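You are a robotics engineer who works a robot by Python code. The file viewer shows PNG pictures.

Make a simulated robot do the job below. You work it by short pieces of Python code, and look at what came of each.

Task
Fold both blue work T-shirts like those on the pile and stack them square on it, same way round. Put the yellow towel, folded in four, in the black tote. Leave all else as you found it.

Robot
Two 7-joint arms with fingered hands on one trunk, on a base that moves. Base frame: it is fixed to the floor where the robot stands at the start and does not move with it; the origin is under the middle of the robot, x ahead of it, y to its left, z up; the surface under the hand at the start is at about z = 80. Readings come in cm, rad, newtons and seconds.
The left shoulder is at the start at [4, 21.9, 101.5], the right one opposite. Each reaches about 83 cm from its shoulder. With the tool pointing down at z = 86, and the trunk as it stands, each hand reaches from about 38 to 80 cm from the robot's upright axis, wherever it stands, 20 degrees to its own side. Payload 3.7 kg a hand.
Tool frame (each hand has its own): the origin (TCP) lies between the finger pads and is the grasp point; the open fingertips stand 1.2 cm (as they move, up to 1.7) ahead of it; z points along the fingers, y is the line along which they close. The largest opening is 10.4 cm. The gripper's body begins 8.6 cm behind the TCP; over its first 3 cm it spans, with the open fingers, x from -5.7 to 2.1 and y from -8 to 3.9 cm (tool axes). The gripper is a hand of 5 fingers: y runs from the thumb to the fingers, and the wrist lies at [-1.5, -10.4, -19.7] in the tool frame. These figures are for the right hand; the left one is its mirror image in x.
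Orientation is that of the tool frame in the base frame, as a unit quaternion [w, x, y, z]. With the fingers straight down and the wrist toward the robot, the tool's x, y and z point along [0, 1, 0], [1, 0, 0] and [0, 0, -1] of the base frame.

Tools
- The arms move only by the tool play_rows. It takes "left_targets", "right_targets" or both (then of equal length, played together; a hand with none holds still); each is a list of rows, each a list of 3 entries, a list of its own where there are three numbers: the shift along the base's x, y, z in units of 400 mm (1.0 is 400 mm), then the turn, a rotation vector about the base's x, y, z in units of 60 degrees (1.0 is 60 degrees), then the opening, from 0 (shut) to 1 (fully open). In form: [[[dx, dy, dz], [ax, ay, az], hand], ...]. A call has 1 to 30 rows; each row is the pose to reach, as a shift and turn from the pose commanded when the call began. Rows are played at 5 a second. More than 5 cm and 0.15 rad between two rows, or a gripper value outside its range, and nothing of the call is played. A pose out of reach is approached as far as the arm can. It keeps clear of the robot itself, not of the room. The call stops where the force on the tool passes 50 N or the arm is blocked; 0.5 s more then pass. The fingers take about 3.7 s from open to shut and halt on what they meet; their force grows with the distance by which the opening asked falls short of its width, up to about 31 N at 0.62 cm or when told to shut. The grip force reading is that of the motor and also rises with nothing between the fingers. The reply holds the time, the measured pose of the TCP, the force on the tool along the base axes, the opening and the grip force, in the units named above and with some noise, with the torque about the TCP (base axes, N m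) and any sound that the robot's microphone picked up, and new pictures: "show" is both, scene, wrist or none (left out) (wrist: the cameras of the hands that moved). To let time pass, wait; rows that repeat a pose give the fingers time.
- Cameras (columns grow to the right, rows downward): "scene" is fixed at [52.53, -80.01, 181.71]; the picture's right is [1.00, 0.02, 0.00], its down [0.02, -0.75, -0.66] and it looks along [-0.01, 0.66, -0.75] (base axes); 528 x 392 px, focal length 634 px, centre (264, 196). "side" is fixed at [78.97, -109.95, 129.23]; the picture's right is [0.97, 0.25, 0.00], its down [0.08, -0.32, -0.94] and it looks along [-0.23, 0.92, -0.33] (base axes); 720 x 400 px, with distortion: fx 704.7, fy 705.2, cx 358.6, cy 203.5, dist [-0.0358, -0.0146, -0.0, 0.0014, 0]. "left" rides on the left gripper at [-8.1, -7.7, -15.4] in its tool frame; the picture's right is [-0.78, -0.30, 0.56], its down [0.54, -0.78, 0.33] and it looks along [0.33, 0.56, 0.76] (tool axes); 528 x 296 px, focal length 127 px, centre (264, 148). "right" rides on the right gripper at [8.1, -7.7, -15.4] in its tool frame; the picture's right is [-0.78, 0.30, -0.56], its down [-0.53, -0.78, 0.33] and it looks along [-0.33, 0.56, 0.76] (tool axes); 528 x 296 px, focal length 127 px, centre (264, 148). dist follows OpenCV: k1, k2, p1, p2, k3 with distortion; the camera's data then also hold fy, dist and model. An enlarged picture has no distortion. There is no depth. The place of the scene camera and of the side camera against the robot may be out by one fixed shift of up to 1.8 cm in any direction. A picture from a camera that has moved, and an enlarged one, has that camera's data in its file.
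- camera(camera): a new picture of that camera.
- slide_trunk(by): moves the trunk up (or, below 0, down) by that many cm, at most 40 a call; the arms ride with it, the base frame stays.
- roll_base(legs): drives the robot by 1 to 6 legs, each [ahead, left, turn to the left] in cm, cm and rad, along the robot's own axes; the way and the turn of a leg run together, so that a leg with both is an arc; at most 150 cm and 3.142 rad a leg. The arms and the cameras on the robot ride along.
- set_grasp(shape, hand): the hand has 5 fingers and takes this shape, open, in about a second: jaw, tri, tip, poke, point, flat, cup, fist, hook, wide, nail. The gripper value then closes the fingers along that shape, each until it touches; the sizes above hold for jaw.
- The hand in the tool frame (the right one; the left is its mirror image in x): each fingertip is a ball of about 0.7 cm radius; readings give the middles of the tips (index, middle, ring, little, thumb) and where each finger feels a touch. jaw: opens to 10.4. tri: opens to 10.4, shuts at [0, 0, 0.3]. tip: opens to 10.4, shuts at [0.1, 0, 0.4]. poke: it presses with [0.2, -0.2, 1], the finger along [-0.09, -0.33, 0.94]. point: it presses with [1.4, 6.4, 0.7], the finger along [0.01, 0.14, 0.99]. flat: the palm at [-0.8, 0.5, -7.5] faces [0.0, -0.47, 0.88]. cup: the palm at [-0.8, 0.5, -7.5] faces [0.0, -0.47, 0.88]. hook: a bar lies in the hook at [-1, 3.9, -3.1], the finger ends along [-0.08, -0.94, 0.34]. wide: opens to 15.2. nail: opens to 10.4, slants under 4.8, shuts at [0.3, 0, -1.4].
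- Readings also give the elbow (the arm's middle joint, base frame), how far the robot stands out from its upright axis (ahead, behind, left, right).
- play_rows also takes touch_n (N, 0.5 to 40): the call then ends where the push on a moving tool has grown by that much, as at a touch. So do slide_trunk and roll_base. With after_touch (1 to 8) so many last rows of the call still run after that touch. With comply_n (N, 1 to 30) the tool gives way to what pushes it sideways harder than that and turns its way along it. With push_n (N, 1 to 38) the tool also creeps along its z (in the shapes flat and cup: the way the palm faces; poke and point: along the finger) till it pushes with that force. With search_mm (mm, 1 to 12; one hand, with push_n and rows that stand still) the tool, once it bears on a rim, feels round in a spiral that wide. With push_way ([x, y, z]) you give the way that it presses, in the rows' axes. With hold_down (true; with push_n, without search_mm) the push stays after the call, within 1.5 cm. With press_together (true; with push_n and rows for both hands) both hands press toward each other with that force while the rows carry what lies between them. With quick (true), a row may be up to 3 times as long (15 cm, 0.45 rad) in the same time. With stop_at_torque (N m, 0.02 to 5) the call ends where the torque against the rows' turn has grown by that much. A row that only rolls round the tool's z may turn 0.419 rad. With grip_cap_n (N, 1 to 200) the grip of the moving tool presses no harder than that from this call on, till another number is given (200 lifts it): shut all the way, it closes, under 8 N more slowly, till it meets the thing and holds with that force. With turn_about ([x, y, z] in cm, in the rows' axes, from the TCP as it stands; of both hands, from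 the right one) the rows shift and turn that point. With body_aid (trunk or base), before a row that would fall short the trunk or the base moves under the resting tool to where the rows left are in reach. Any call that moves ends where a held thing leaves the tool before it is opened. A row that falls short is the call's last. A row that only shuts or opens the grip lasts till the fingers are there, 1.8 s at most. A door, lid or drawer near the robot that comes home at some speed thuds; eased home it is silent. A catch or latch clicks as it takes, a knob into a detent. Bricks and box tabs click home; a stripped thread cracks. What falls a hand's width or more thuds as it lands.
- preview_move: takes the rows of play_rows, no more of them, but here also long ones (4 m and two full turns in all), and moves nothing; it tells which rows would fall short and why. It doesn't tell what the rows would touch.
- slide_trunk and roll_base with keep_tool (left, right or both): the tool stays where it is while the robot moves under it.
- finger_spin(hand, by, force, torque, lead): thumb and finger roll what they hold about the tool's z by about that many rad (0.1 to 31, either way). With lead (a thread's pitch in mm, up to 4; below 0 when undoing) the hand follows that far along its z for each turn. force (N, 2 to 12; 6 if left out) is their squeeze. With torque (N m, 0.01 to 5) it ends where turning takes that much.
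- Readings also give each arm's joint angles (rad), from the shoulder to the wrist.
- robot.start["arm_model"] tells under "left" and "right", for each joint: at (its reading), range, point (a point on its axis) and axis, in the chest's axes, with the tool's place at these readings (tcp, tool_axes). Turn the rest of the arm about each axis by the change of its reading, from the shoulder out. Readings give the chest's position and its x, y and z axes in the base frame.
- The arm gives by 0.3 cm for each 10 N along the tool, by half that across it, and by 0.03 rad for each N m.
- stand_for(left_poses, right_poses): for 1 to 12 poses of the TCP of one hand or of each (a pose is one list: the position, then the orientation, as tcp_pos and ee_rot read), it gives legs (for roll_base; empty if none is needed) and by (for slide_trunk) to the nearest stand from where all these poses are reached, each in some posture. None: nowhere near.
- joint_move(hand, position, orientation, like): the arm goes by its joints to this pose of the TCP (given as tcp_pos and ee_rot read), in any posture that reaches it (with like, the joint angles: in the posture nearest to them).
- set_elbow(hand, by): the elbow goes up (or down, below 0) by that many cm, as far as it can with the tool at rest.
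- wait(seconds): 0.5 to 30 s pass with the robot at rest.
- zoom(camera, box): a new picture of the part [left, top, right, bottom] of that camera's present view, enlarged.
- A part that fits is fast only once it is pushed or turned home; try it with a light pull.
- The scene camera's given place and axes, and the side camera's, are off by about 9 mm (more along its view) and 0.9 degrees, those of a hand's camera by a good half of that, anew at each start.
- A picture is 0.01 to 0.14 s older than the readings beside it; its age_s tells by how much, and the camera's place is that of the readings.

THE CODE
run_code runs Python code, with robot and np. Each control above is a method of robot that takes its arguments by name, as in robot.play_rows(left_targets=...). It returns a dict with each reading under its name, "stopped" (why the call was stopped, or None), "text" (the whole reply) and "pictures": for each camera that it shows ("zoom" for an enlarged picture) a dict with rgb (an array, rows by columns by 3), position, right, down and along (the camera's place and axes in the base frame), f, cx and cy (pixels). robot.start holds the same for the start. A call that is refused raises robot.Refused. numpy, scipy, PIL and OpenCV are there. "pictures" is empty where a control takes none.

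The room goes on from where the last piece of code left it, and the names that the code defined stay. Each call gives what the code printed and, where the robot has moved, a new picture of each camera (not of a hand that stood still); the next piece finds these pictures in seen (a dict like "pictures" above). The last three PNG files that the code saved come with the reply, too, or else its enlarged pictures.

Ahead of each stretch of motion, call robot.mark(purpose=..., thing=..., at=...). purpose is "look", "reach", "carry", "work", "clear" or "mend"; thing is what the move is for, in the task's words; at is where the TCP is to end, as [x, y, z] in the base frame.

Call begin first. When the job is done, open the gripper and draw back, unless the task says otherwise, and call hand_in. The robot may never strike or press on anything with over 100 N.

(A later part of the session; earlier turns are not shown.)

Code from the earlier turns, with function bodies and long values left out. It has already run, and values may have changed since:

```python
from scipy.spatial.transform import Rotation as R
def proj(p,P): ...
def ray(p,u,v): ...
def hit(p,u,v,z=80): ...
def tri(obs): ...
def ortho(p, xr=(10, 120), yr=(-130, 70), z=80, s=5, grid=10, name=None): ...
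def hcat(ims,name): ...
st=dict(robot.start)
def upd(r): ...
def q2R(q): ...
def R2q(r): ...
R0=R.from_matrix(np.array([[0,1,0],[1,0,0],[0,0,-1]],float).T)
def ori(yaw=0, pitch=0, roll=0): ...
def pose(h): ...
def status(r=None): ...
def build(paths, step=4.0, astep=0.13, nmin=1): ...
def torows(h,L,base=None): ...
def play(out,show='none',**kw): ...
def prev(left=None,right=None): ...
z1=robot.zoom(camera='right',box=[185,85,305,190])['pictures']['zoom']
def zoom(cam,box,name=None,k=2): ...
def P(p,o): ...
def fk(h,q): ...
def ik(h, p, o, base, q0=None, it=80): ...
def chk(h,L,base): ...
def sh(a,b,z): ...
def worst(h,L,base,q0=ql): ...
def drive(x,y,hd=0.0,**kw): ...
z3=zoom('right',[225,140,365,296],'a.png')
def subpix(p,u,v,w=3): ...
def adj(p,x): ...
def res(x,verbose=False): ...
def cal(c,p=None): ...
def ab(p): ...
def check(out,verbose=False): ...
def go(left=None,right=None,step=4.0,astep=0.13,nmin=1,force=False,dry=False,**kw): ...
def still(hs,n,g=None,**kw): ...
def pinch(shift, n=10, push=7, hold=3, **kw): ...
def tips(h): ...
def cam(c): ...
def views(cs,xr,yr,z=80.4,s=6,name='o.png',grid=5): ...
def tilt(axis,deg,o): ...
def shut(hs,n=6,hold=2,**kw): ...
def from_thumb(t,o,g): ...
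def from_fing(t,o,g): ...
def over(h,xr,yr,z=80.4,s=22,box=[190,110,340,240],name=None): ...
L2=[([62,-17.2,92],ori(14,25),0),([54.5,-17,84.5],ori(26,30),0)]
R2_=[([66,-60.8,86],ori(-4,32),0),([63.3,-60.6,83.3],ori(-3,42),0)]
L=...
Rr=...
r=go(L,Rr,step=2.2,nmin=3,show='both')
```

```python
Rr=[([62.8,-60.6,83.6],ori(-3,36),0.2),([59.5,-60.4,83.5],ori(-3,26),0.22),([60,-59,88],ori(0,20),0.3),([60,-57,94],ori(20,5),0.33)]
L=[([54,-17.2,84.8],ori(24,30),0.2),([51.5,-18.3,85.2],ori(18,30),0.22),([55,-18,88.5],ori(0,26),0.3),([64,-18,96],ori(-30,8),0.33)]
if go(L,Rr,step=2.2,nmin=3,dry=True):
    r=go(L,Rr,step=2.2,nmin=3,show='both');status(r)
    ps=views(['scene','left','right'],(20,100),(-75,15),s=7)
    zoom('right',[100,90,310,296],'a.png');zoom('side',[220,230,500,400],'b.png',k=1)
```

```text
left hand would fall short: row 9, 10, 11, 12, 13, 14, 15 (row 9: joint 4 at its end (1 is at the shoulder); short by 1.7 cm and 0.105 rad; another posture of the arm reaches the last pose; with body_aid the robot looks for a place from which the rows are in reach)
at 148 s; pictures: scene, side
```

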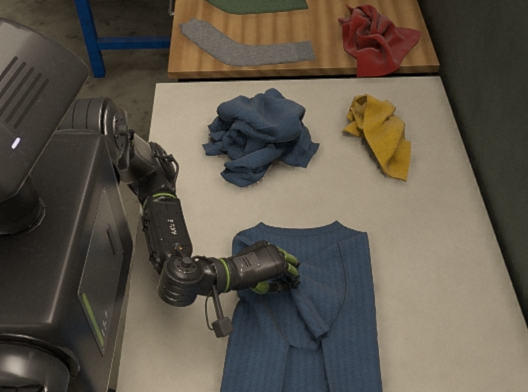

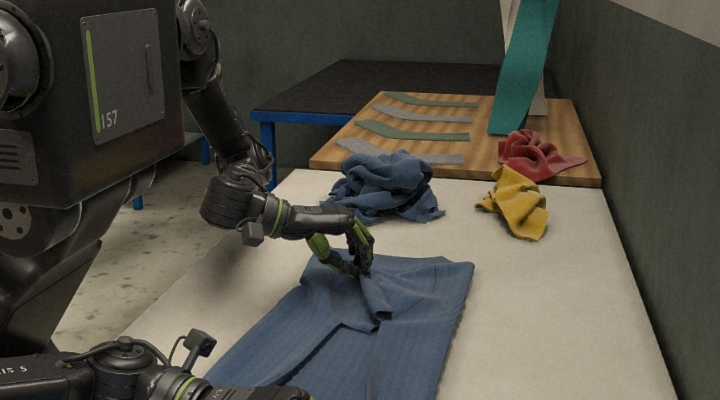

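```python
print(st['left_joint angles'])
cands={'a':[([54,-17.2,84.8],ori(24,28),0.2),([52,-18.3,85],ori(18,22),0.22),([54,-21,88],ori(-10,5),0.3),([64,-22,95],ori(-40,0),0.33)],
'b':[([54,-17.2,84.8],ori(24,28),0.2),([52,-18.3,85],ori(18,22),0.22),([56,-20,87.5],ori(5,10),0.3),([65,-22,94],ori(-30,0),0.33)],
'c':[([54,-17.2,84.8],ori(24,28),0.2),([52.5,-18.5,85],ori(20,20),0.22),([55,-23,87.5],ori(10,5),0.3),([65,-26,94],ori(-30,0),0.33)]}
okc=[k for k,c in cands.items() if go(c,Rr,step=2.2,nmin=3,dry=True)];print(okc)
if okc:
    r=go(cands[okc[0]],Rr,step=2.2,nmin=3,show='both');status(r)
    ps=views(['scene','left','right'],(20,100),(-75,15),s=7)
    zoom('right',[100,90,310,296],'a.png');zoom('side',[220,230,500,400],'b.png',k=1)
```

```text
[0.082, 0.648, -1.143, 2.327, -0.859, -1.78, 1.477]
left hand would fall short: row 8, 9, 10, 11, 12, 13, 14 (row 8: joint 4 at its end (1 is at the shoulder); short by 0.5 cm and 0.052 rad; another posture of the arm reaches the last pose; with body_aid the robot looks for a place from which the rows are in reach)
every row is in reach
every row is in reach
['b', 'c']
left [ 65.1 -21.9  94. ] yaw/roll/pitch [-30.   0.  -0.] F [0.1, 0.2, -0.3] gap 3.25 gf 0.1 elb [41.6, 7.09, 102.6]
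right [ 60.2 -57.   93.9] yaw/roll/pitch [20.  0.  5.] F [0.3, -0.3, 0.4] gap 3.43 gf 0.0 elb [32.61, -86.7, 109.6]
base [20.9, -35.98, -0.003] trunk [-43.2, 3.9] t 152.2
at 152 s; pictures: scene, right, left, side, o.png, a.png, b.png
```

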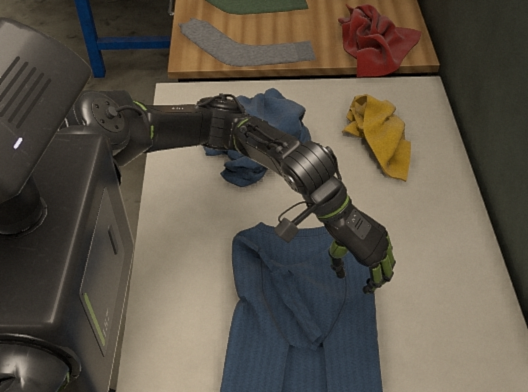

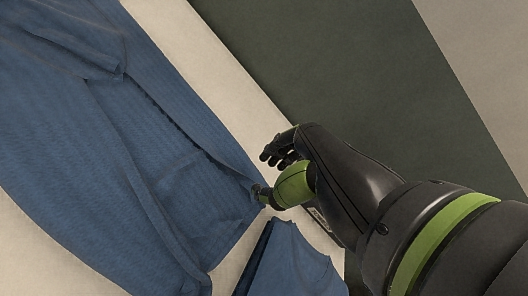

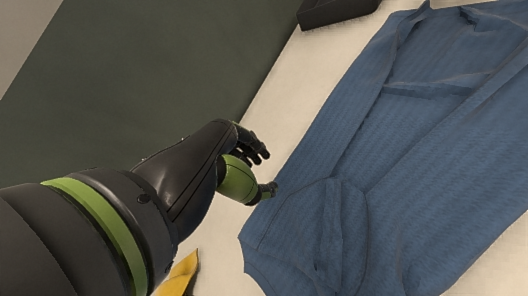

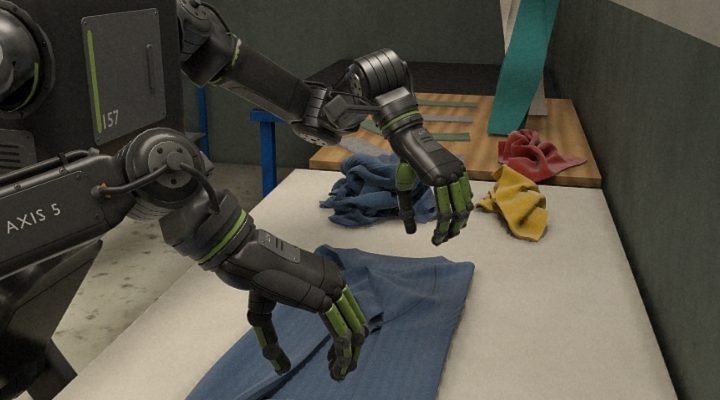

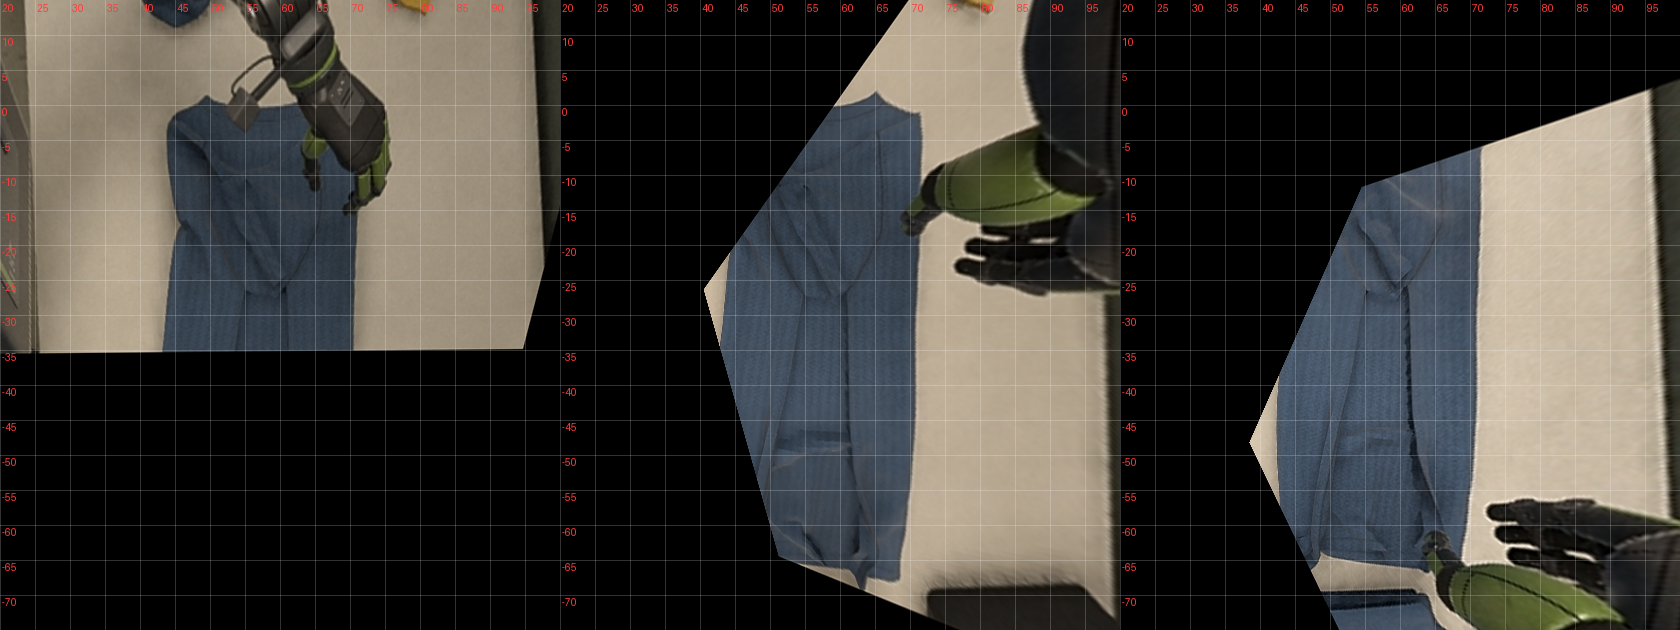

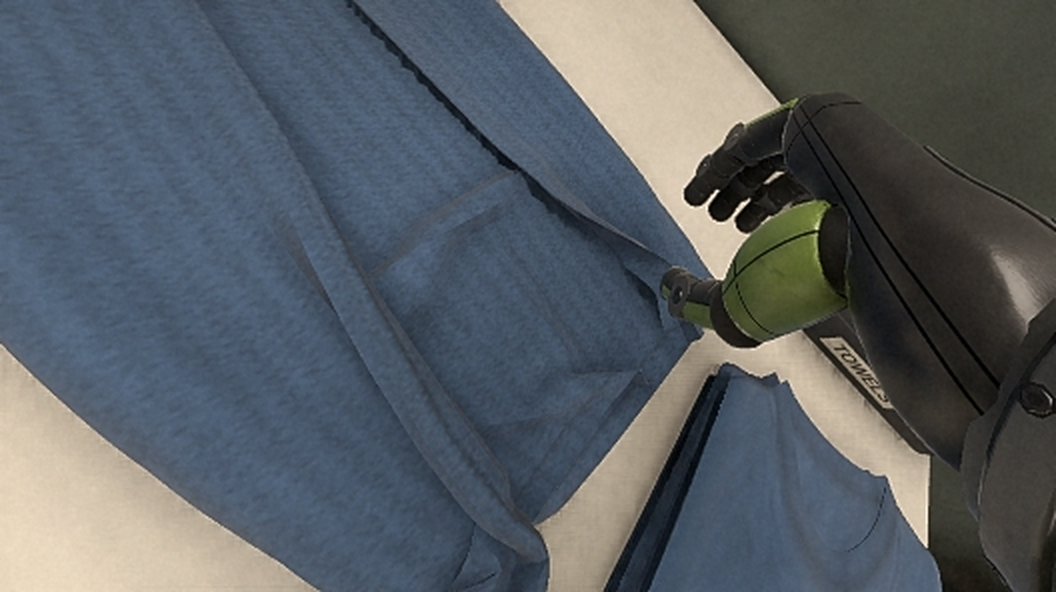

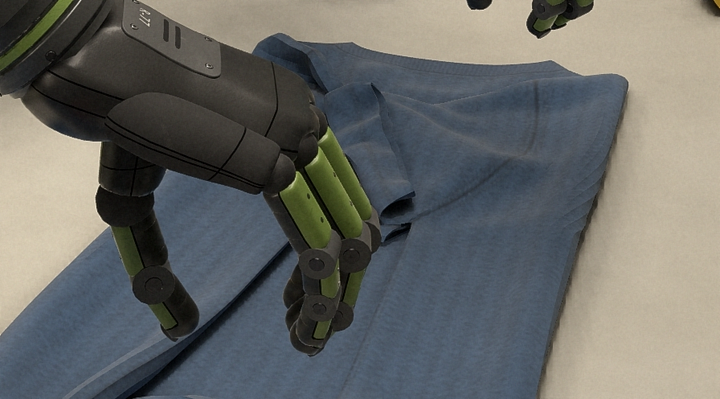

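```python
EX=np.array([1.,0,0]);EY=np.array([0,1.,0]);EZ=np.array([0,0,1.])
def dry_at(segs):
    # segs: list of (base(x,y,hd[,dz]), L, R); previews them in one go from the present stand
    bx,by,bh=st['robot x, y, heading'];LL=[];RR=[]
    for b,L,Rr in segs:
        Q=R.from_euler('z',bh-b[2]);dz=b[3] if len(b)>3 else 0
        f=lambda w:(Q.apply(np.array(w[0],float)-[b[0],b[1],dz])+[bx,by,0],Q*w[1],None)
        if L:LL+=[f(w) for w in L]
        if Rr:RR+=[f(w) for w in Rr]
    paths={h:v for h,v in(('left',LL),('right',RR)) if v}
    return check(build(paths,1e9,1e9),True)
oL=lambda t:tilt(EX,-t,ori(-90));oR=lambda t:tilt(EX,-t,ori(88))
print(np.round(oL(20).apply([0,0,1]),2))
pre=([([65,-55,92],ori(-60))],[([47,-60,90],ori(55))])
p1=([([65,-63.9,81.5],oL(0)),([65,-52,94],oL(8)),([65.5,-41,104],oL(15))],[([45.3,-61,81.5],oR(0)),([45.6,-50,93],oR(8)),([46,-40,103],oR(15))])
p2=([([66,-24,104],oL(15)),([66.5,-13,94],oL(20)),([67,-4,85],oL(25))],[([46.5,-23,103],oR(15)),([47,-14,94],oR(20)),([47,-6,85],oR(25))])
for bx,by in[(16,-47),(18,-44),(14,-50)]:
    print(bx,by);dry_at([((bx,by,0),*pre),((bx,by,0),*p1),((bx,by+17,0),*p2)])
```

```text
[ 0.   -0.34 -0.94]
16 -47
right hand would fall short: row 7 (row 7: the arm would meet the robot's body; short by 1.5 cm and 0.017 rad; no clear posture reaches the last pose from here; it does with the base 7.1 cm ahead and 7.1 to the left; it does with the tool turned by [0.262, 0.0, 0.0] rad about the base axes; with body_aid the robot looks for a place from which the rows are in reach)
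18 -44
every row is in reach
14 -50
right hand would fall short: row 7 (row 7: joint 2 at its end (1 is at the shoulder); short by 4.8 cm and 0.035 rad; no clear posture reaches the last pose from here; it does with the base 7.1 cm ahead and 7.1 to the left; it does with the tool turned by [0.524, -0.017, 0.017] rad about the base axes; with body_aid the robot looks for a place from which the rows are in reach)
at 152 s; pictures: scene, side
```

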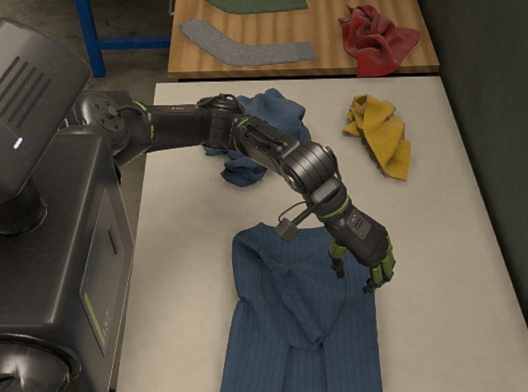

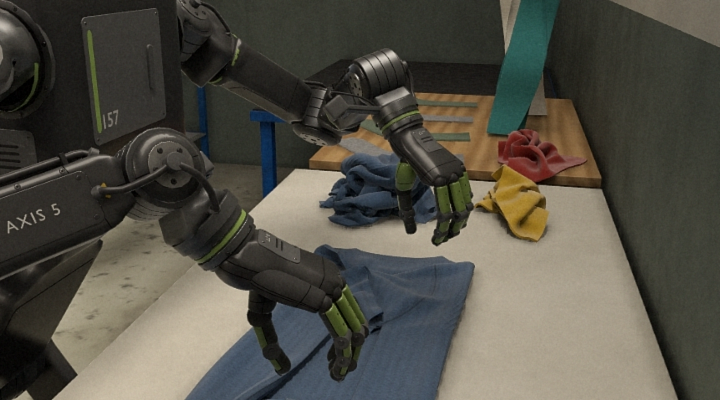

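```python
robot.mark(purpose='reach',thing='hem corners of the flat blue T-shirt',at=[65,-63.9,81.6])
r=drive(18,-43.5);status(r)
r=go([([65,-52,92],ori(-70),0.38),([65,-63.5,86.5],oL(0),0.38)],[([47,-61,91],ori(68),0.4),([45.5,-61,86.5],oR(0),0.4)],step=3.0,show='both');status(r)
hcat([over('left',(54,80),(-74,-50),z=81,box=[200,110,360,270]),over('right',(34,60),(-74,-50),z=81,box=[170,110,330,270])],'o.png')
zoom('left',[220,110,360,250],'a.png');zoom('right',[180,110,320,250],'b.png')
```

```text
left [ 62.2 -29.7  94. ] yaw/roll/pitch [-30.   0.  -0.] F [0.2, 0.2, -0.6] gap 3.25 gf 0.1 elb [38.71, -0.61, 102.59]
right [ 57.2 -64.8  93.8] yaw/roll/pitch [20.  0.  5.] F [0.3, -0.5, 0.3] gap 3.43 gf 0.1 elb [29.8, -94.32, 109.49]
base [17.53, -43.15, -0.004] trunk [-43.2, 3.9] t 153.9
left [ 64.9 -63.5  86.5] yaw/roll/pitch [-90.  -0.  -0.] F [0.1, 0.3, -0.6] gap 3.67 gf 0.1 elb [49.88, -28.58, 106.62]
right [ 45.5 -60.9  86.5] yaw/roll/pitch [88. -0.  0.] F [0.5, -0.8, 0.1] gap 4.17 gf 0.1 elb [28.92, -94.61, 109.6]
base [17.53, -43.13, -0.004] trunk [-43.2, 3.9] t 157.5
at 158 s; pictures: scene, right, left, side, o.png, a.png, b.png
```

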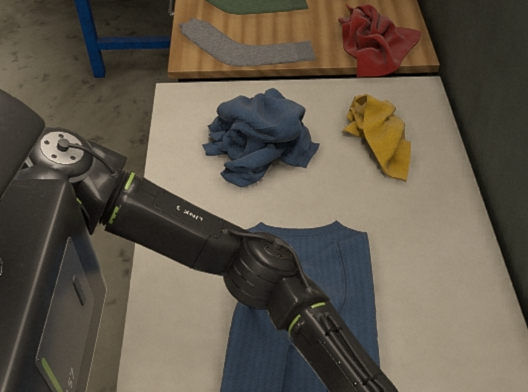

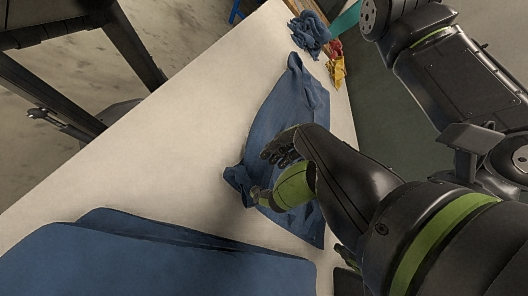

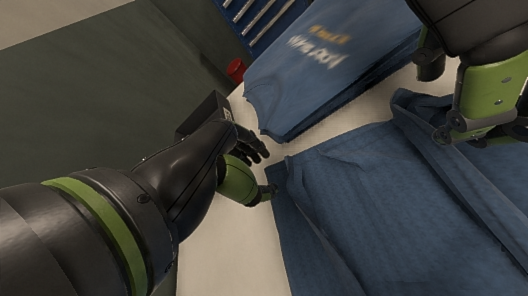

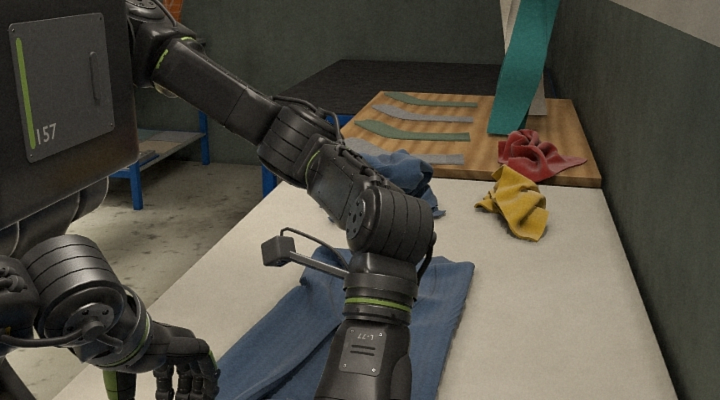

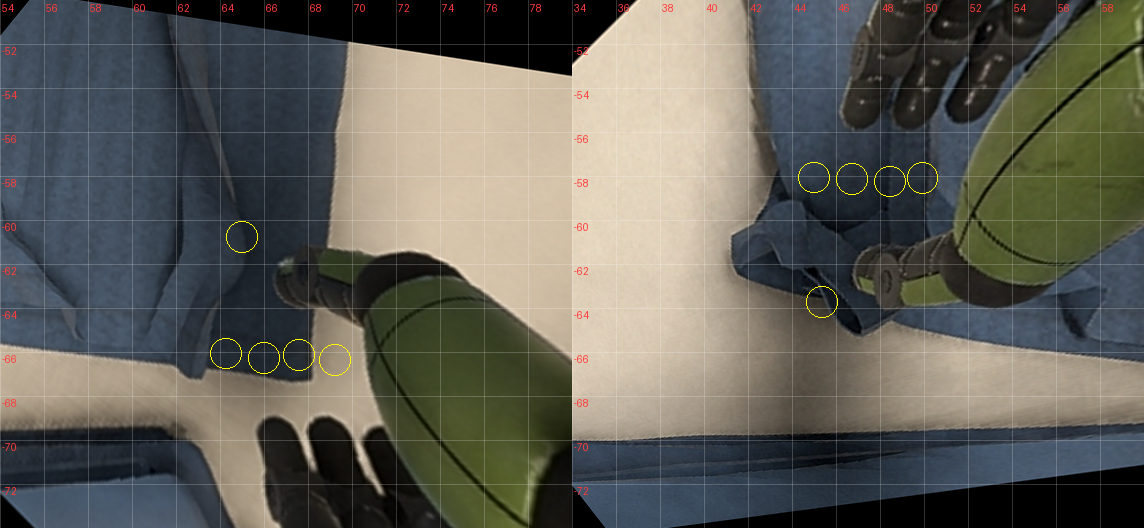

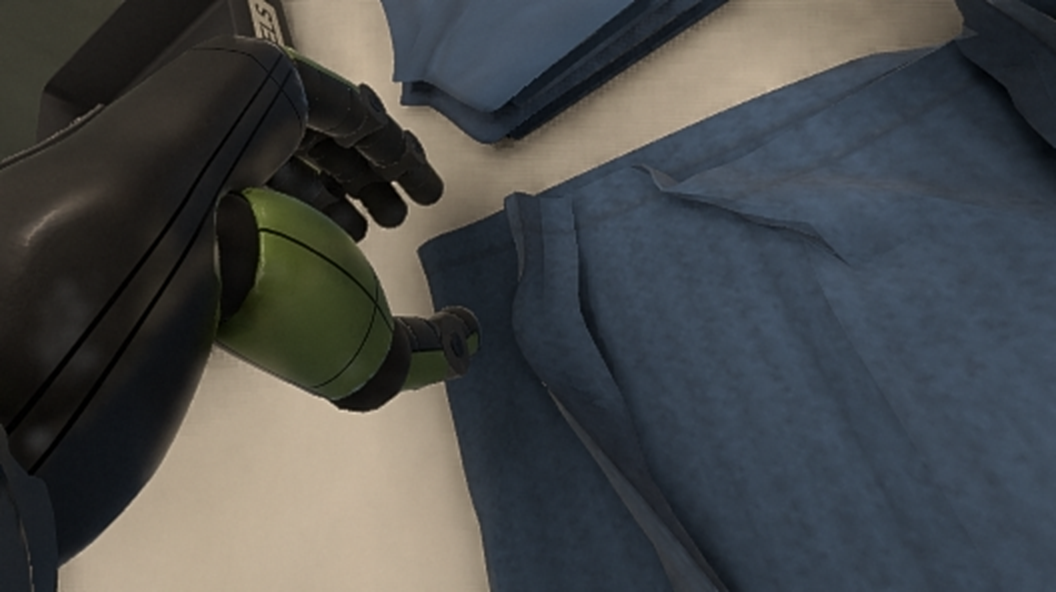

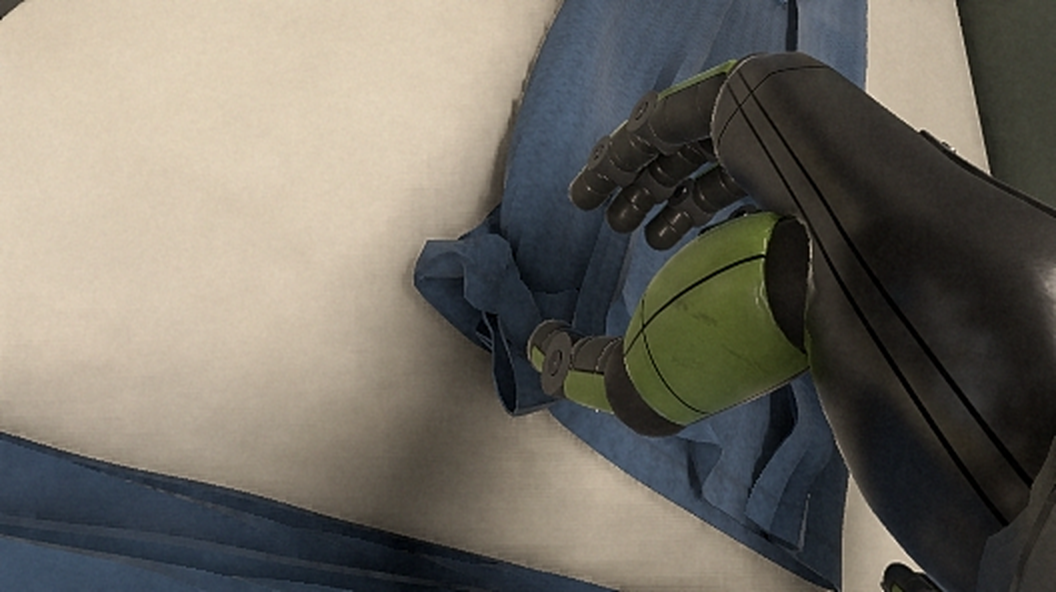

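```python
PL=seen['left'];PR=seen['right']
r=go([([65.3,-63.5,82.4],oL(0),0.38)],[([45.3,-60.7,82.6],oR(0),0.4)],step=1.3)
r=still(['left','right'],8,push_n=6);status(r)
r=pinch({'left':-1.2,'right':0.6},n=8,hold=4,push=5,grip_cap_n=11,show='wrist');status(r)
print(st['left_fingertips'],st['right_fingertips'])
zoom('left',[220,110,360,250],'a.png');zoom('right',[180,110,320,250],'b.png')
```

```text
left [ 65.4 -63.6  81.5] yaw/roll/pitch [-90.   0.   0.] F [0.7, 0.3, 5.8] gap 4.06 gf 0.0 elb [49.3, -29.61, 105.99]
right [ 45.2 -60.7  81.7] yaw/roll/pitch [88. -0.  0.] F [0.6, -0.9, 3.7] gap 4.03 gf 0.0 elb [28.68, -93.8, 107.51]
base [17.53, -43.13, -0.004] trunk [-43.2, 3.9] t 161.6
left [ 65.3 -62.4  81.4] yaw/roll/pitch [-90.   0.   0.] F [0.5, -1.7, 5.5] gap 1.29 gf 11.3 elb [49.5, -28.21, 105.6]
right [ 45.2 -59.9  81.6] yaw/roll/pitch [88. -0.  0.] F [0.3, 1.3, 5.1] gap 1.57 gf 10.6 elb [29.01, -93.5, 106.9]
base [17.53, -43.13, -0.004] trunk [-43.2, 3.9] t 164.5
[[-0.59, 1.29, 0.26], [1.09, 1.29, 0.3], [2.71, 0.98, 0.02], [4.33, 1.13, -1.24], [0.02, -0.43, 0.07]] [[0.63, 1.2, 0.28], [-1.14, 1.34, 0.29], [-2.67, 1.08, -0.08], [-4.33, 1.3, -1.13], [0.11, -0.61, -0.05]]
at 165 s; pictures: scene, right, left, side, a.png, b.png
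```

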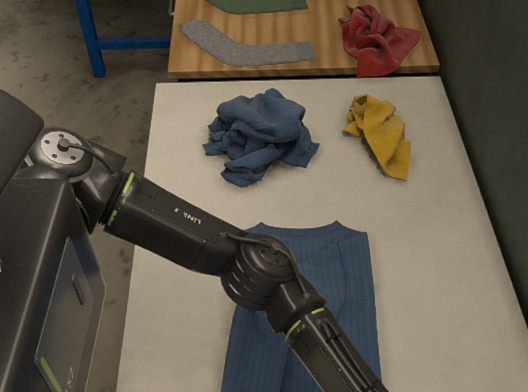

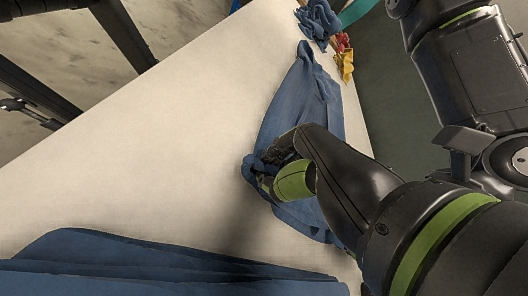

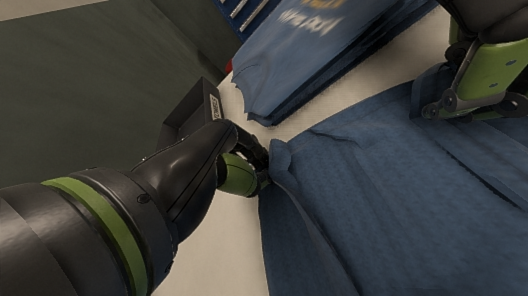

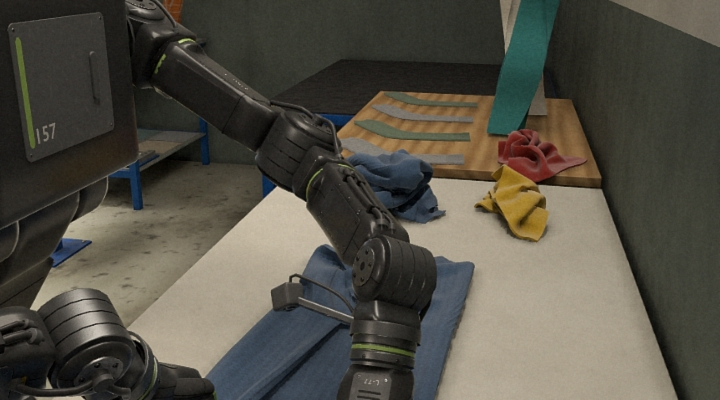

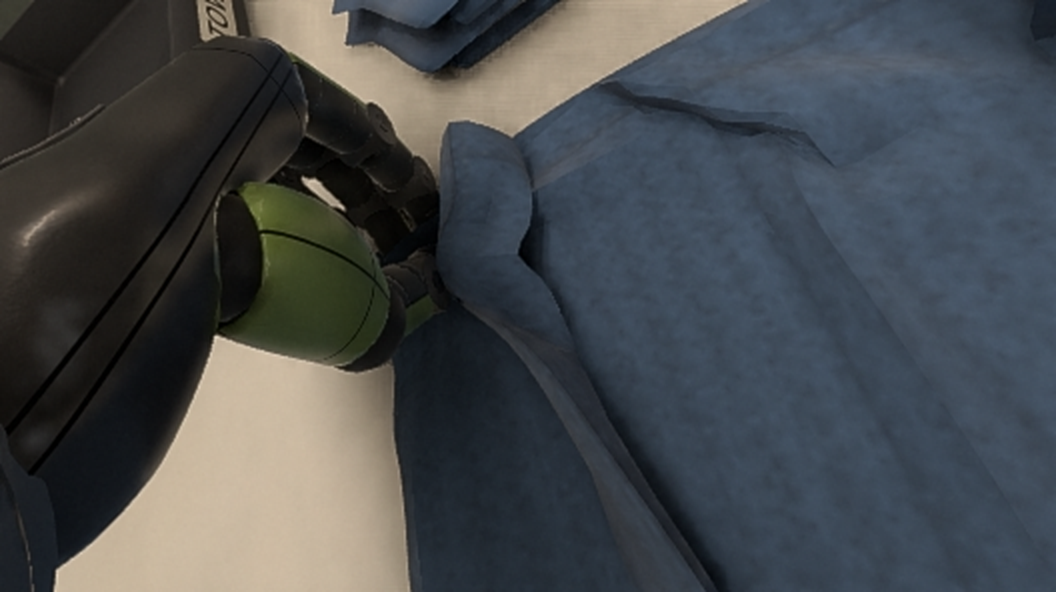

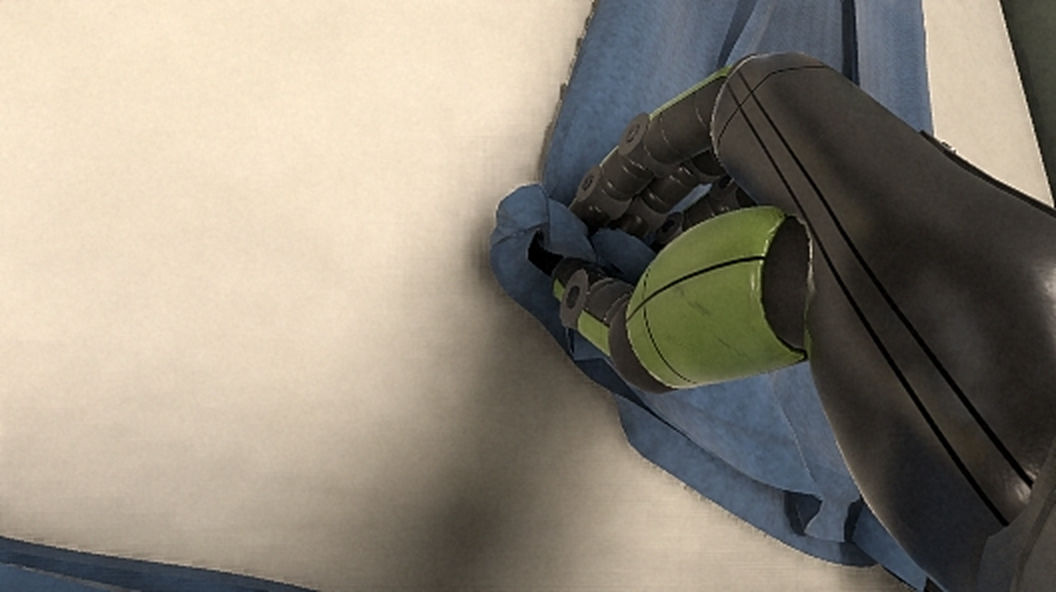

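```python
robot.mark(purpose='work',thing='fold the blue T-shirt in half',at=[66.8,-5,85])
L=[([65.4,-61,84],oL(2),0),([65.8,-52,93],oL(8),0),([66.2,-42,102.5],oL(15),0)]
Rr=[([45.2,-58.7,84],oR(2),0),([45.4,-50.5,92.3],oR(8),0),([45.6,-41.5,100.5],oR(15),0)]
r=go(L,Rr,step=2.2,grip_cap_n=8,show='both');status(r)
```

```text
left [ 66.3 -41.8 102.2] yaw/roll/pitch [-90.   0.  15.] F [0.3, -0.3, -0.6] gap 0.94 gf 7.7 elb [48.21, -5.99, 110.91]
right [ 45.6 -41.6 100.2] yaw/roll/pitch [ 88.  -0. -16.] F [0.5, -0.2, -0.3] gap 1.26 gf 8.2 elb [50.7, -72.1, 108.39]
base [17.53, -43.13, -0.004] trunk [-43.2, 3.9] t 168.8
at 169 s; pictures: scene, right, left, side
```

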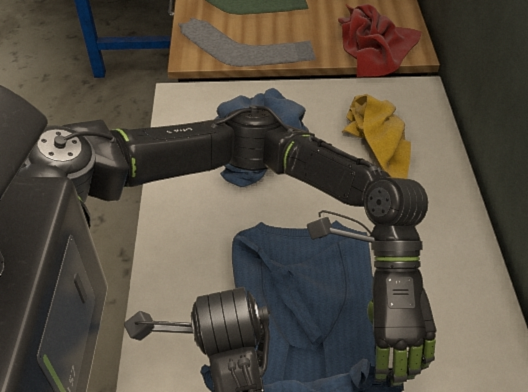

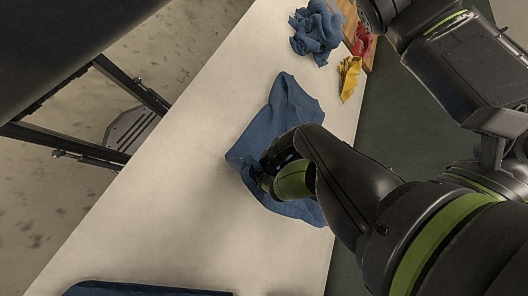

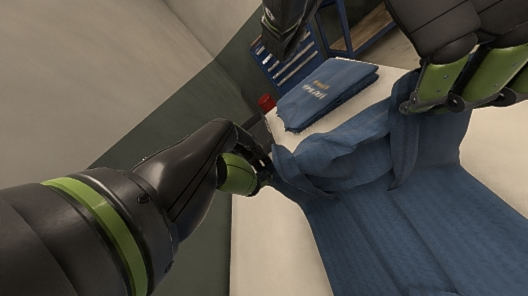

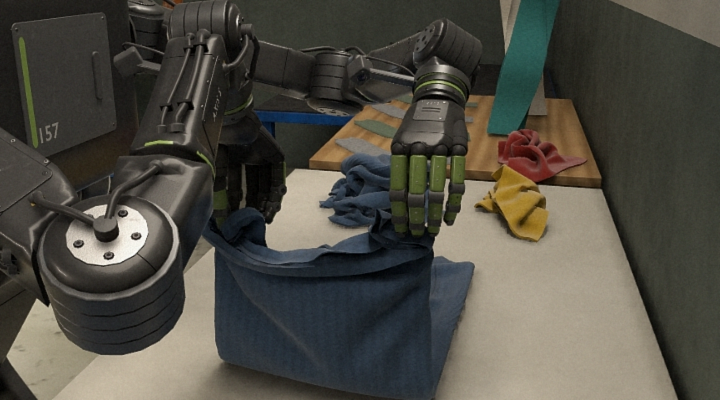

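```python
r=go([([68.2,-39.5,104.5],oL(15),0)],[([45.2,-39.5,102.5],oR(15),0)],step=1.5);status(r)
r=drive(17.5,-26);status(r)
pl,_=pose('left');pr,_=pose('right')
L=[([68.4,-13.5,95],oL(20),0),([68.4,-5.5,86],oL(25),0)]
Rr=[([45.4,-15,94],oR(20),0),([45.6,-8,86],oR(25),0)]
r=go(L,Rr,step=2.0,show='both');status(r)
ps=views(['scene','left','right'],(25,95),(-50,20),s=7,z=81)
```

```text
left [ 68.2 -39.4 104.5] yaw/roll/pitch [-90.  -0.  15.] F [0.1, -0.4, -0.7] gap 0.94 gf 7.8 elb [48.4, -5.8, 112.19]
right [ 45.2 -39.5 102.5] yaw/roll/pitch [ 88.  -1. -15.] F [0.8, -0.3, 0.1] gap 1.26 gf 8.4 elb [52.1, -70.2, 111.4]
base [17.53, -43.13, -0.004] trunk [-43.2, 3.9] t 170.4
left [ 68.1 -22.3 104.5] yaw/roll/pitch [-90.  -0.  15.] F [0.1, -0.3, -0.6] gap 0.94 gf 7.9 elb [48.39, 11.31, 112.2]
right [ 45.2 -22.2 102.5] yaw/roll/pitch [ 88.  -1. -15.] F [0.7, -0.2, -0.2] gap 1.26 gf 7.8 elb [51.89, -53.1, 111.4]
base [17.74, -26.11, -0.008] trunk [-43.2, 4.0] t 172.8
left [68.4 -5.6 85.9] yaw/roll/pitch [-90.   0.  25.] F [0.4, -0.7, -0.4] gap 0.94 gf 7.8 elb [40.91, 15.91, 104.2]
right [45.6 -8.1 86. ] yaw/roll/pitch [ 88.  -1. -25.] F [1.0, -0.4, 0.2] gap 1.26 gf 7.7 elb [49.6, -38.71, 107.82]
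base [17.74, -26.12, -0.008] trunk [-43.2, 4.0] t 176.7
at 179 s; pictures: scene, right, left, side, o.png
```

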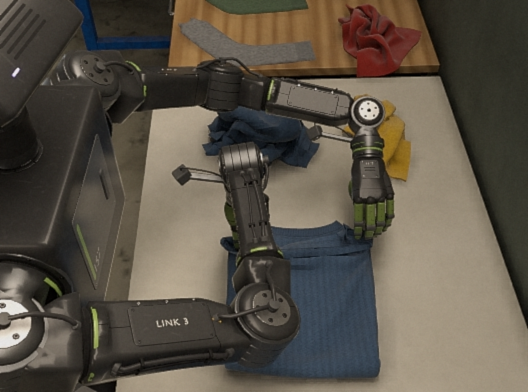

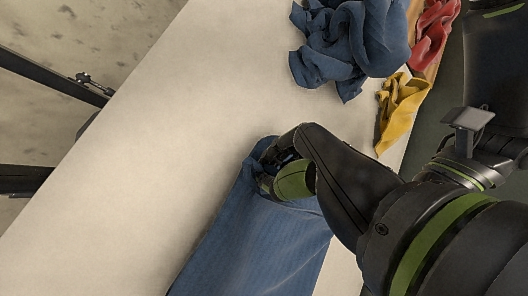

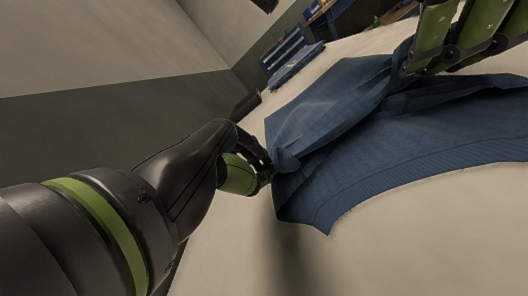

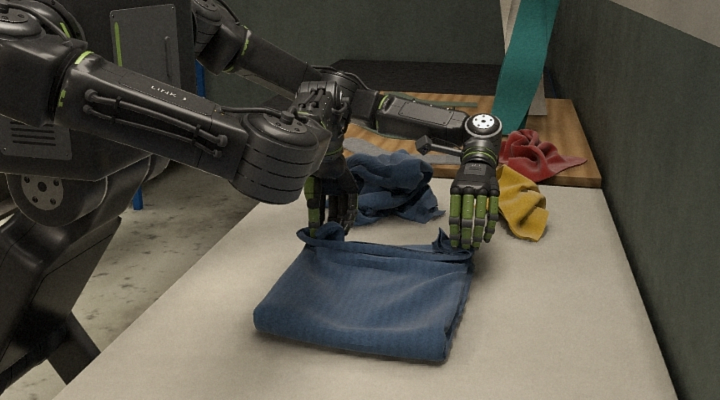

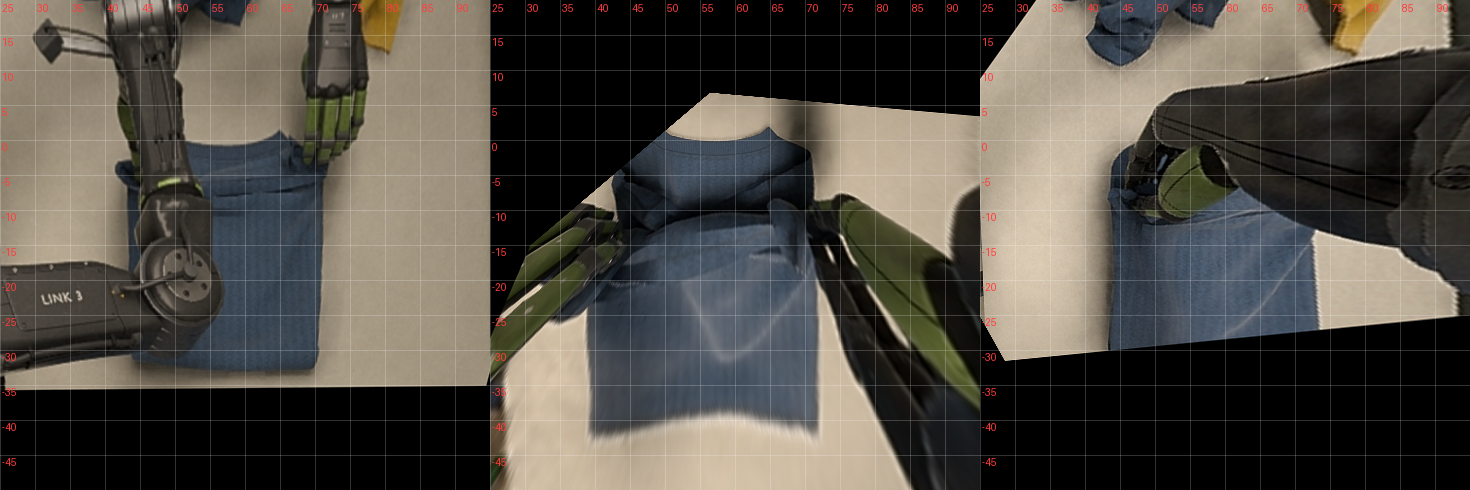

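```python
robot.mark(purpose='clear',thing='folded blue T-shirt',at=[68,-6,96])
L=[([68.2,-5.3,84.4],oL(22),0),([68.2,-4.8,84.5],oL(18),0.22),([68.2,-1.5,84.8],oL(12),0.24),([68,-3,92],oL(5),0.35)]
Rr=[([45.8,-7.6,84.6],oR(22),0),([45.8,-7.1,84.7],oR(18),0.24),([45.8,-3.5,85],oR(12),0.26),([46,-8,92],oR(0),0.35)]
r=go(L,Rr,step=2.0,nmin=3,show='both');status(r)
zoom('side',[230,200,510,380],'b.png');zoom('left',[250,30,480,250],'a.png')
```

```text
left [68. -3. 92.] yaw/roll/pitch [-90.  -0.   5.] F [0.1, 0.0, -0.6] gap 3.6 gf 0.0 elb [41.5, 18.41, 109.4]
right [46.  -8.1 92.1] yaw/roll/pitch [88. -0. -0.] F [0.4, -0.4, 0.2] gap 3.67 gf 0.1 elb [50.91, -47.39, 107.22]
base [17.74, -26.12, -0.008] trunk [-43.2, 4.0] t 183.9
at 184 s; pictures: scene, right, left, side, b.png, a.png
```

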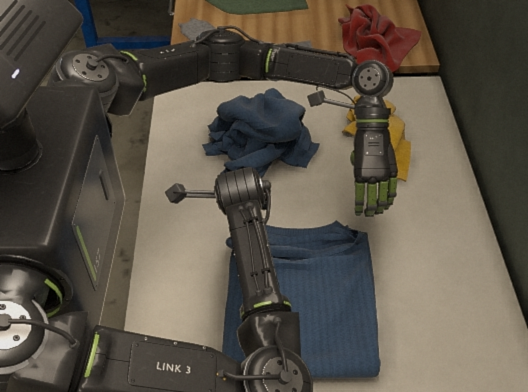

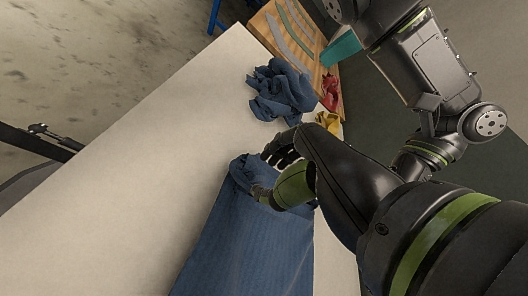

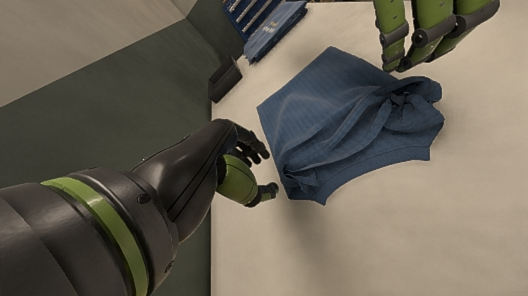

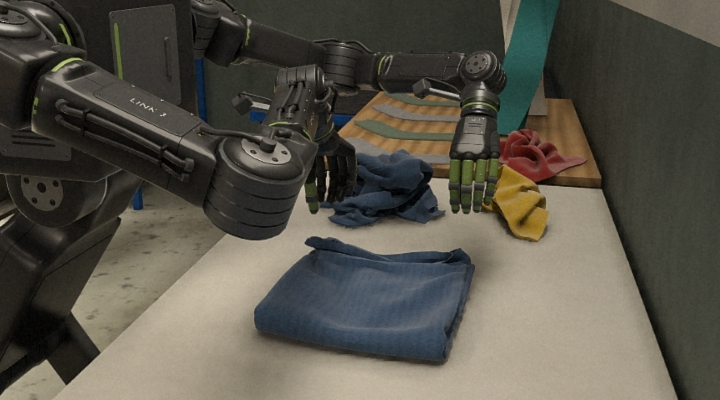

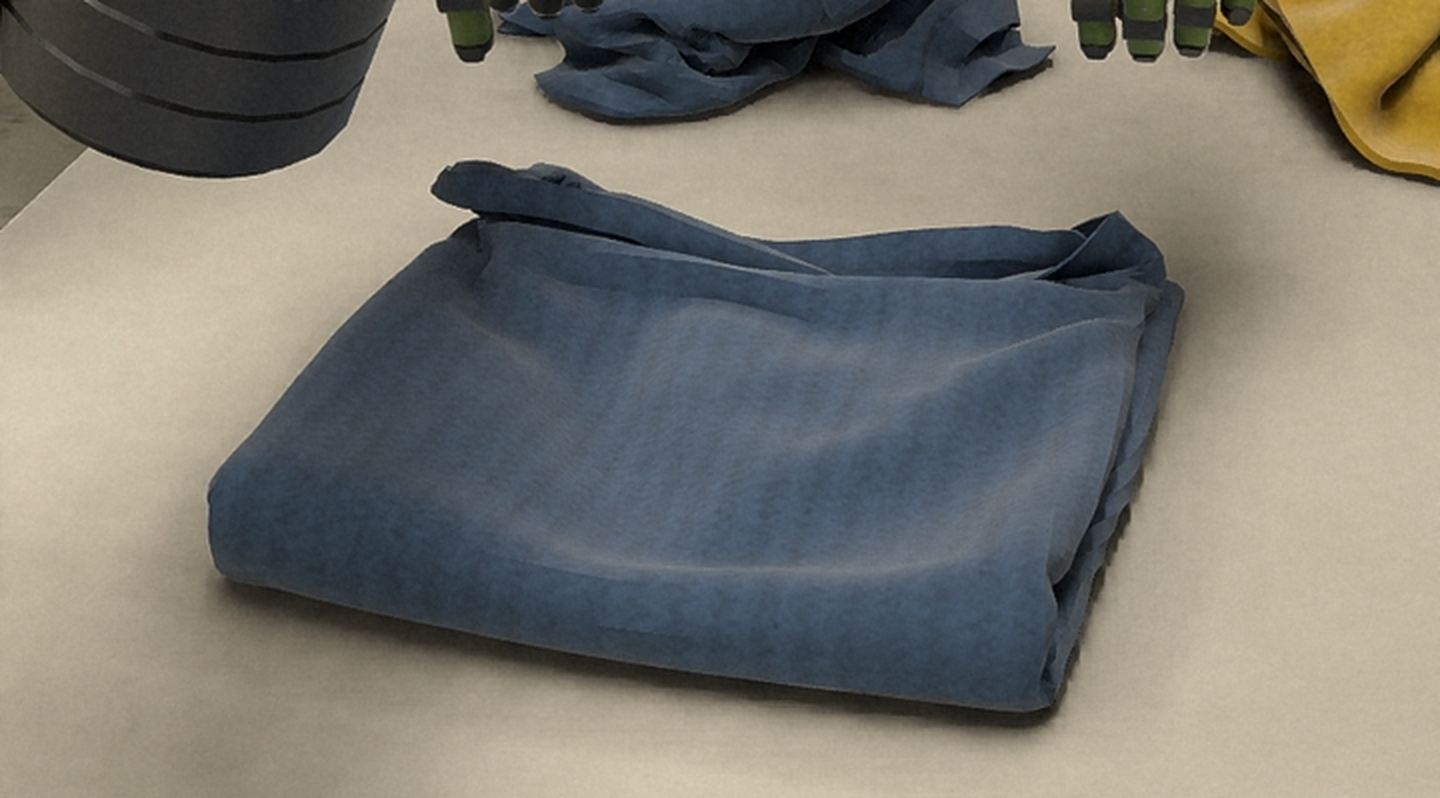

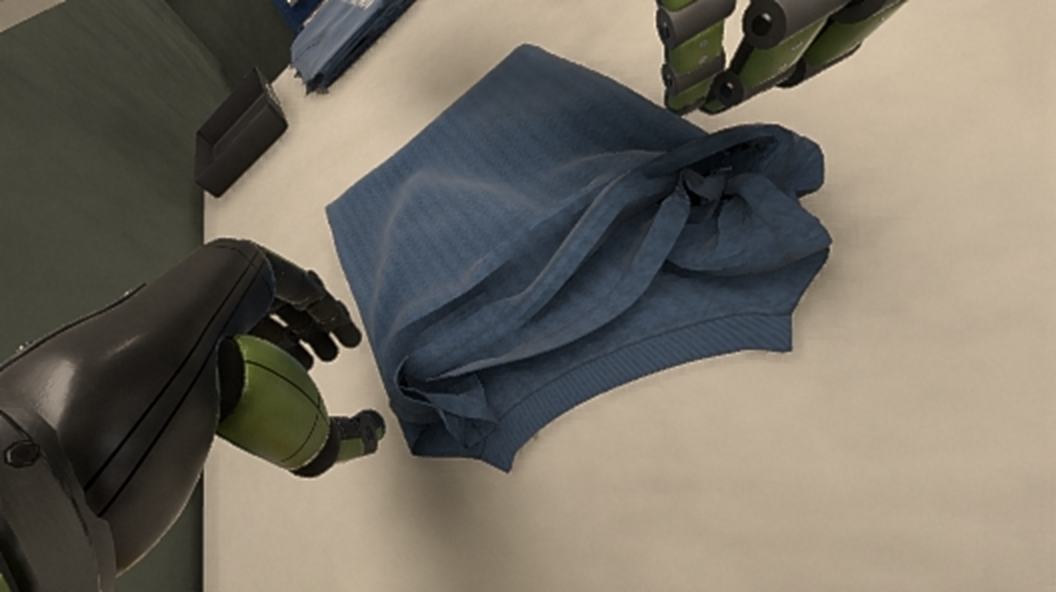

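```python
cz1=cal('right',z1);cz3=cal('right',z3);cPL=cal('left',PL);cPR=cal('right',PR)
print('fold corner +y',tri([(cz1,620/2,533/2),(cz3,388/2,480/2)]))
for zz in(83,84,85):
    print(zz,'fold -y',np.round(hit(cz3,685/2,553/2,zz),1),'neck+',np.round(hit(cz1,337/2,153/2,zz),1),'neck-',np.round(hit(cz1,470/2,82/2,zz),1),'sh-',np.round(hit(cz1,540/2,80/2,zz),1),'sh+',np.round(hit(cz1,312/2,218/2,zz),1))
hcat([ortho(p,xr=(24,76),yr=(-104,-62),z=84,s=10,grid=2) for p in(cz1,cz3,cPL)],'o.png')
```

```text
fold corner +y (array([ 30.66518871, -72.10213994,  82.87739056]), [0.09989087808940905, 0.09989087808943206])
83 fold -y [ 32.2 -98.4  83. ] neck+ [ 65.2 -74.3  83. ] neck- [ 66.1 -88.8  83. ] sh- [ 63.8 -95.9  83. ] sh+ [ 61.9 -69.5  83. ]
84 fold -y [ 32.3 -96.6  84. ] neck+ [ 64.8 -73.7  84. ] neck- [ 65.7 -87.9  84. ] sh- [ 63.4 -94.8  84. ] sh+ [ 61.6 -68.9  84. ]
85 fold -y [ 32.4 -94.9  85. ] neck+ [ 64.4 -73.   85. ] neck- [ 65.3 -87.   85. ] sh- [ 63.1 -93.7  85. ] sh+ [ 61.3 -68.4  85. ]
at 184 s; pictures: o.png
```

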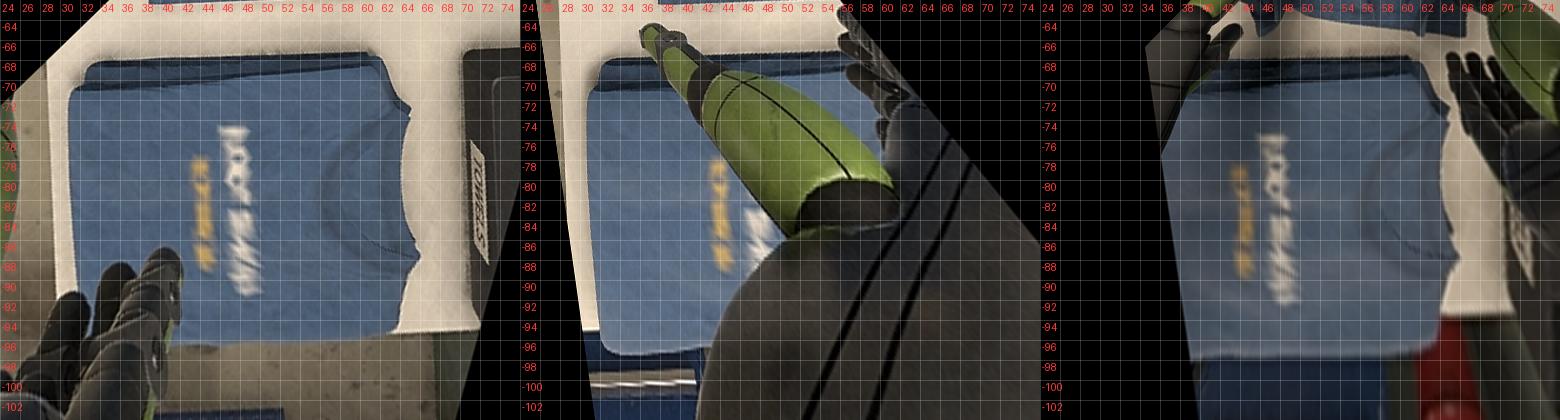

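```python
def ori2(yaw,pitch,lean):
    # lean>0: hand leans to the left of its heading (about the heading), then pitch
    return R.from_euler('z',yaw,degrees=True)*R.from_euler('x',-lean,degrees=True)*R.from_euler('y',-pitch,degrees=True)*R0
print(np.round(ori2(0,0,8).apply([0,0,-1]),2),st['right_joint angles'],st['left_joint angles'])
gL=ori2(-92,-22,8);gR=ori2(-86,-22,-8)
pre=([([68,-15,93],ori2(-90,0,4)),([67.5,-25,92],gL)],[([44,-20,93],ori(30)),([45,-30,93],ori(-30))])
pick=([([67.5,-31,90],gL),([67.5,-31,82],gL)],[([46,-31,90],gR),([46,-31,82],gR)])
lift=([([67.5,-20,97],ori2(-92,0,8)),([67.5,-10,118],ori2(-92,15,8))],[([46,-20,97],ori2(-86,0,-8)),([46,-10,118],ori2(-86,15,-8))])
for b in[(17.74,-26.1,0),(14,-22,0),(14,-14,-0.3)]:
    print(b);dry_at([((17.74,-26.1,0),*pre),(b,*pick),(b,*lift)])
```

```text
[0.   0.14 0.99] [1.168, 0.037, -1.473, 1.873, 1.037, -1.136, 0.265] [1.054, 0.852, -1.007, 1.347, 1.897, -1.372, -1.227]
(17.74, -26.1, 0)
right hand would fall short: row 3, 4, 5, 6 (row 3: joint 6, 7 at its end (1 is at the shoulder); short by 2.2 cm and 0.75 rad; no clear posture reaches the last pose from here; it does with the base 0.0 cm ahead and 20.0 to the left; with body_aid the robot looks for a place from which the rows are in reach)
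(14, -22, 0)
left hand would fall short: row 3, 4 (row 3: joint 2 at its end (1 is at the shoulder); short by 0.9 cm and 0.0 rad; another posture of the arm reaches the last pose; with body_aid the robot looks for a place from which the rows are in reach)
right hand would fall short: row 3, 4, 5, 6 (row 3: joint 6, 7 at its end (1 is at the shoulder); short by 3.6 cm and 0.541 rad; no clear posture reaches the last pose from here; it does with the base 14.1 cm ahead and 14.1 to the left; it does with the tool turned by [0.524, 0.035, 0.07] rad about the base axes; with body_aid the robot looks for a place from which the rows are in reach)
(14, -14, -0.3)
right hand would fall short: row 5, 6 (row 5: joint 6, 7 at its end (1 is at the shoulder); short by 10.5 cm and 0.297 rad; no clear posture reaches the last pose from here; it does with the base 0.0 cm ahead and 20.0 to the left; it does with the tool turned by [0.489, 0.192, 0.07] rad about the base axes; with body_aid the robot looks for a place from which the rows are in reach)
at 184 s; pictures: scene, side
```

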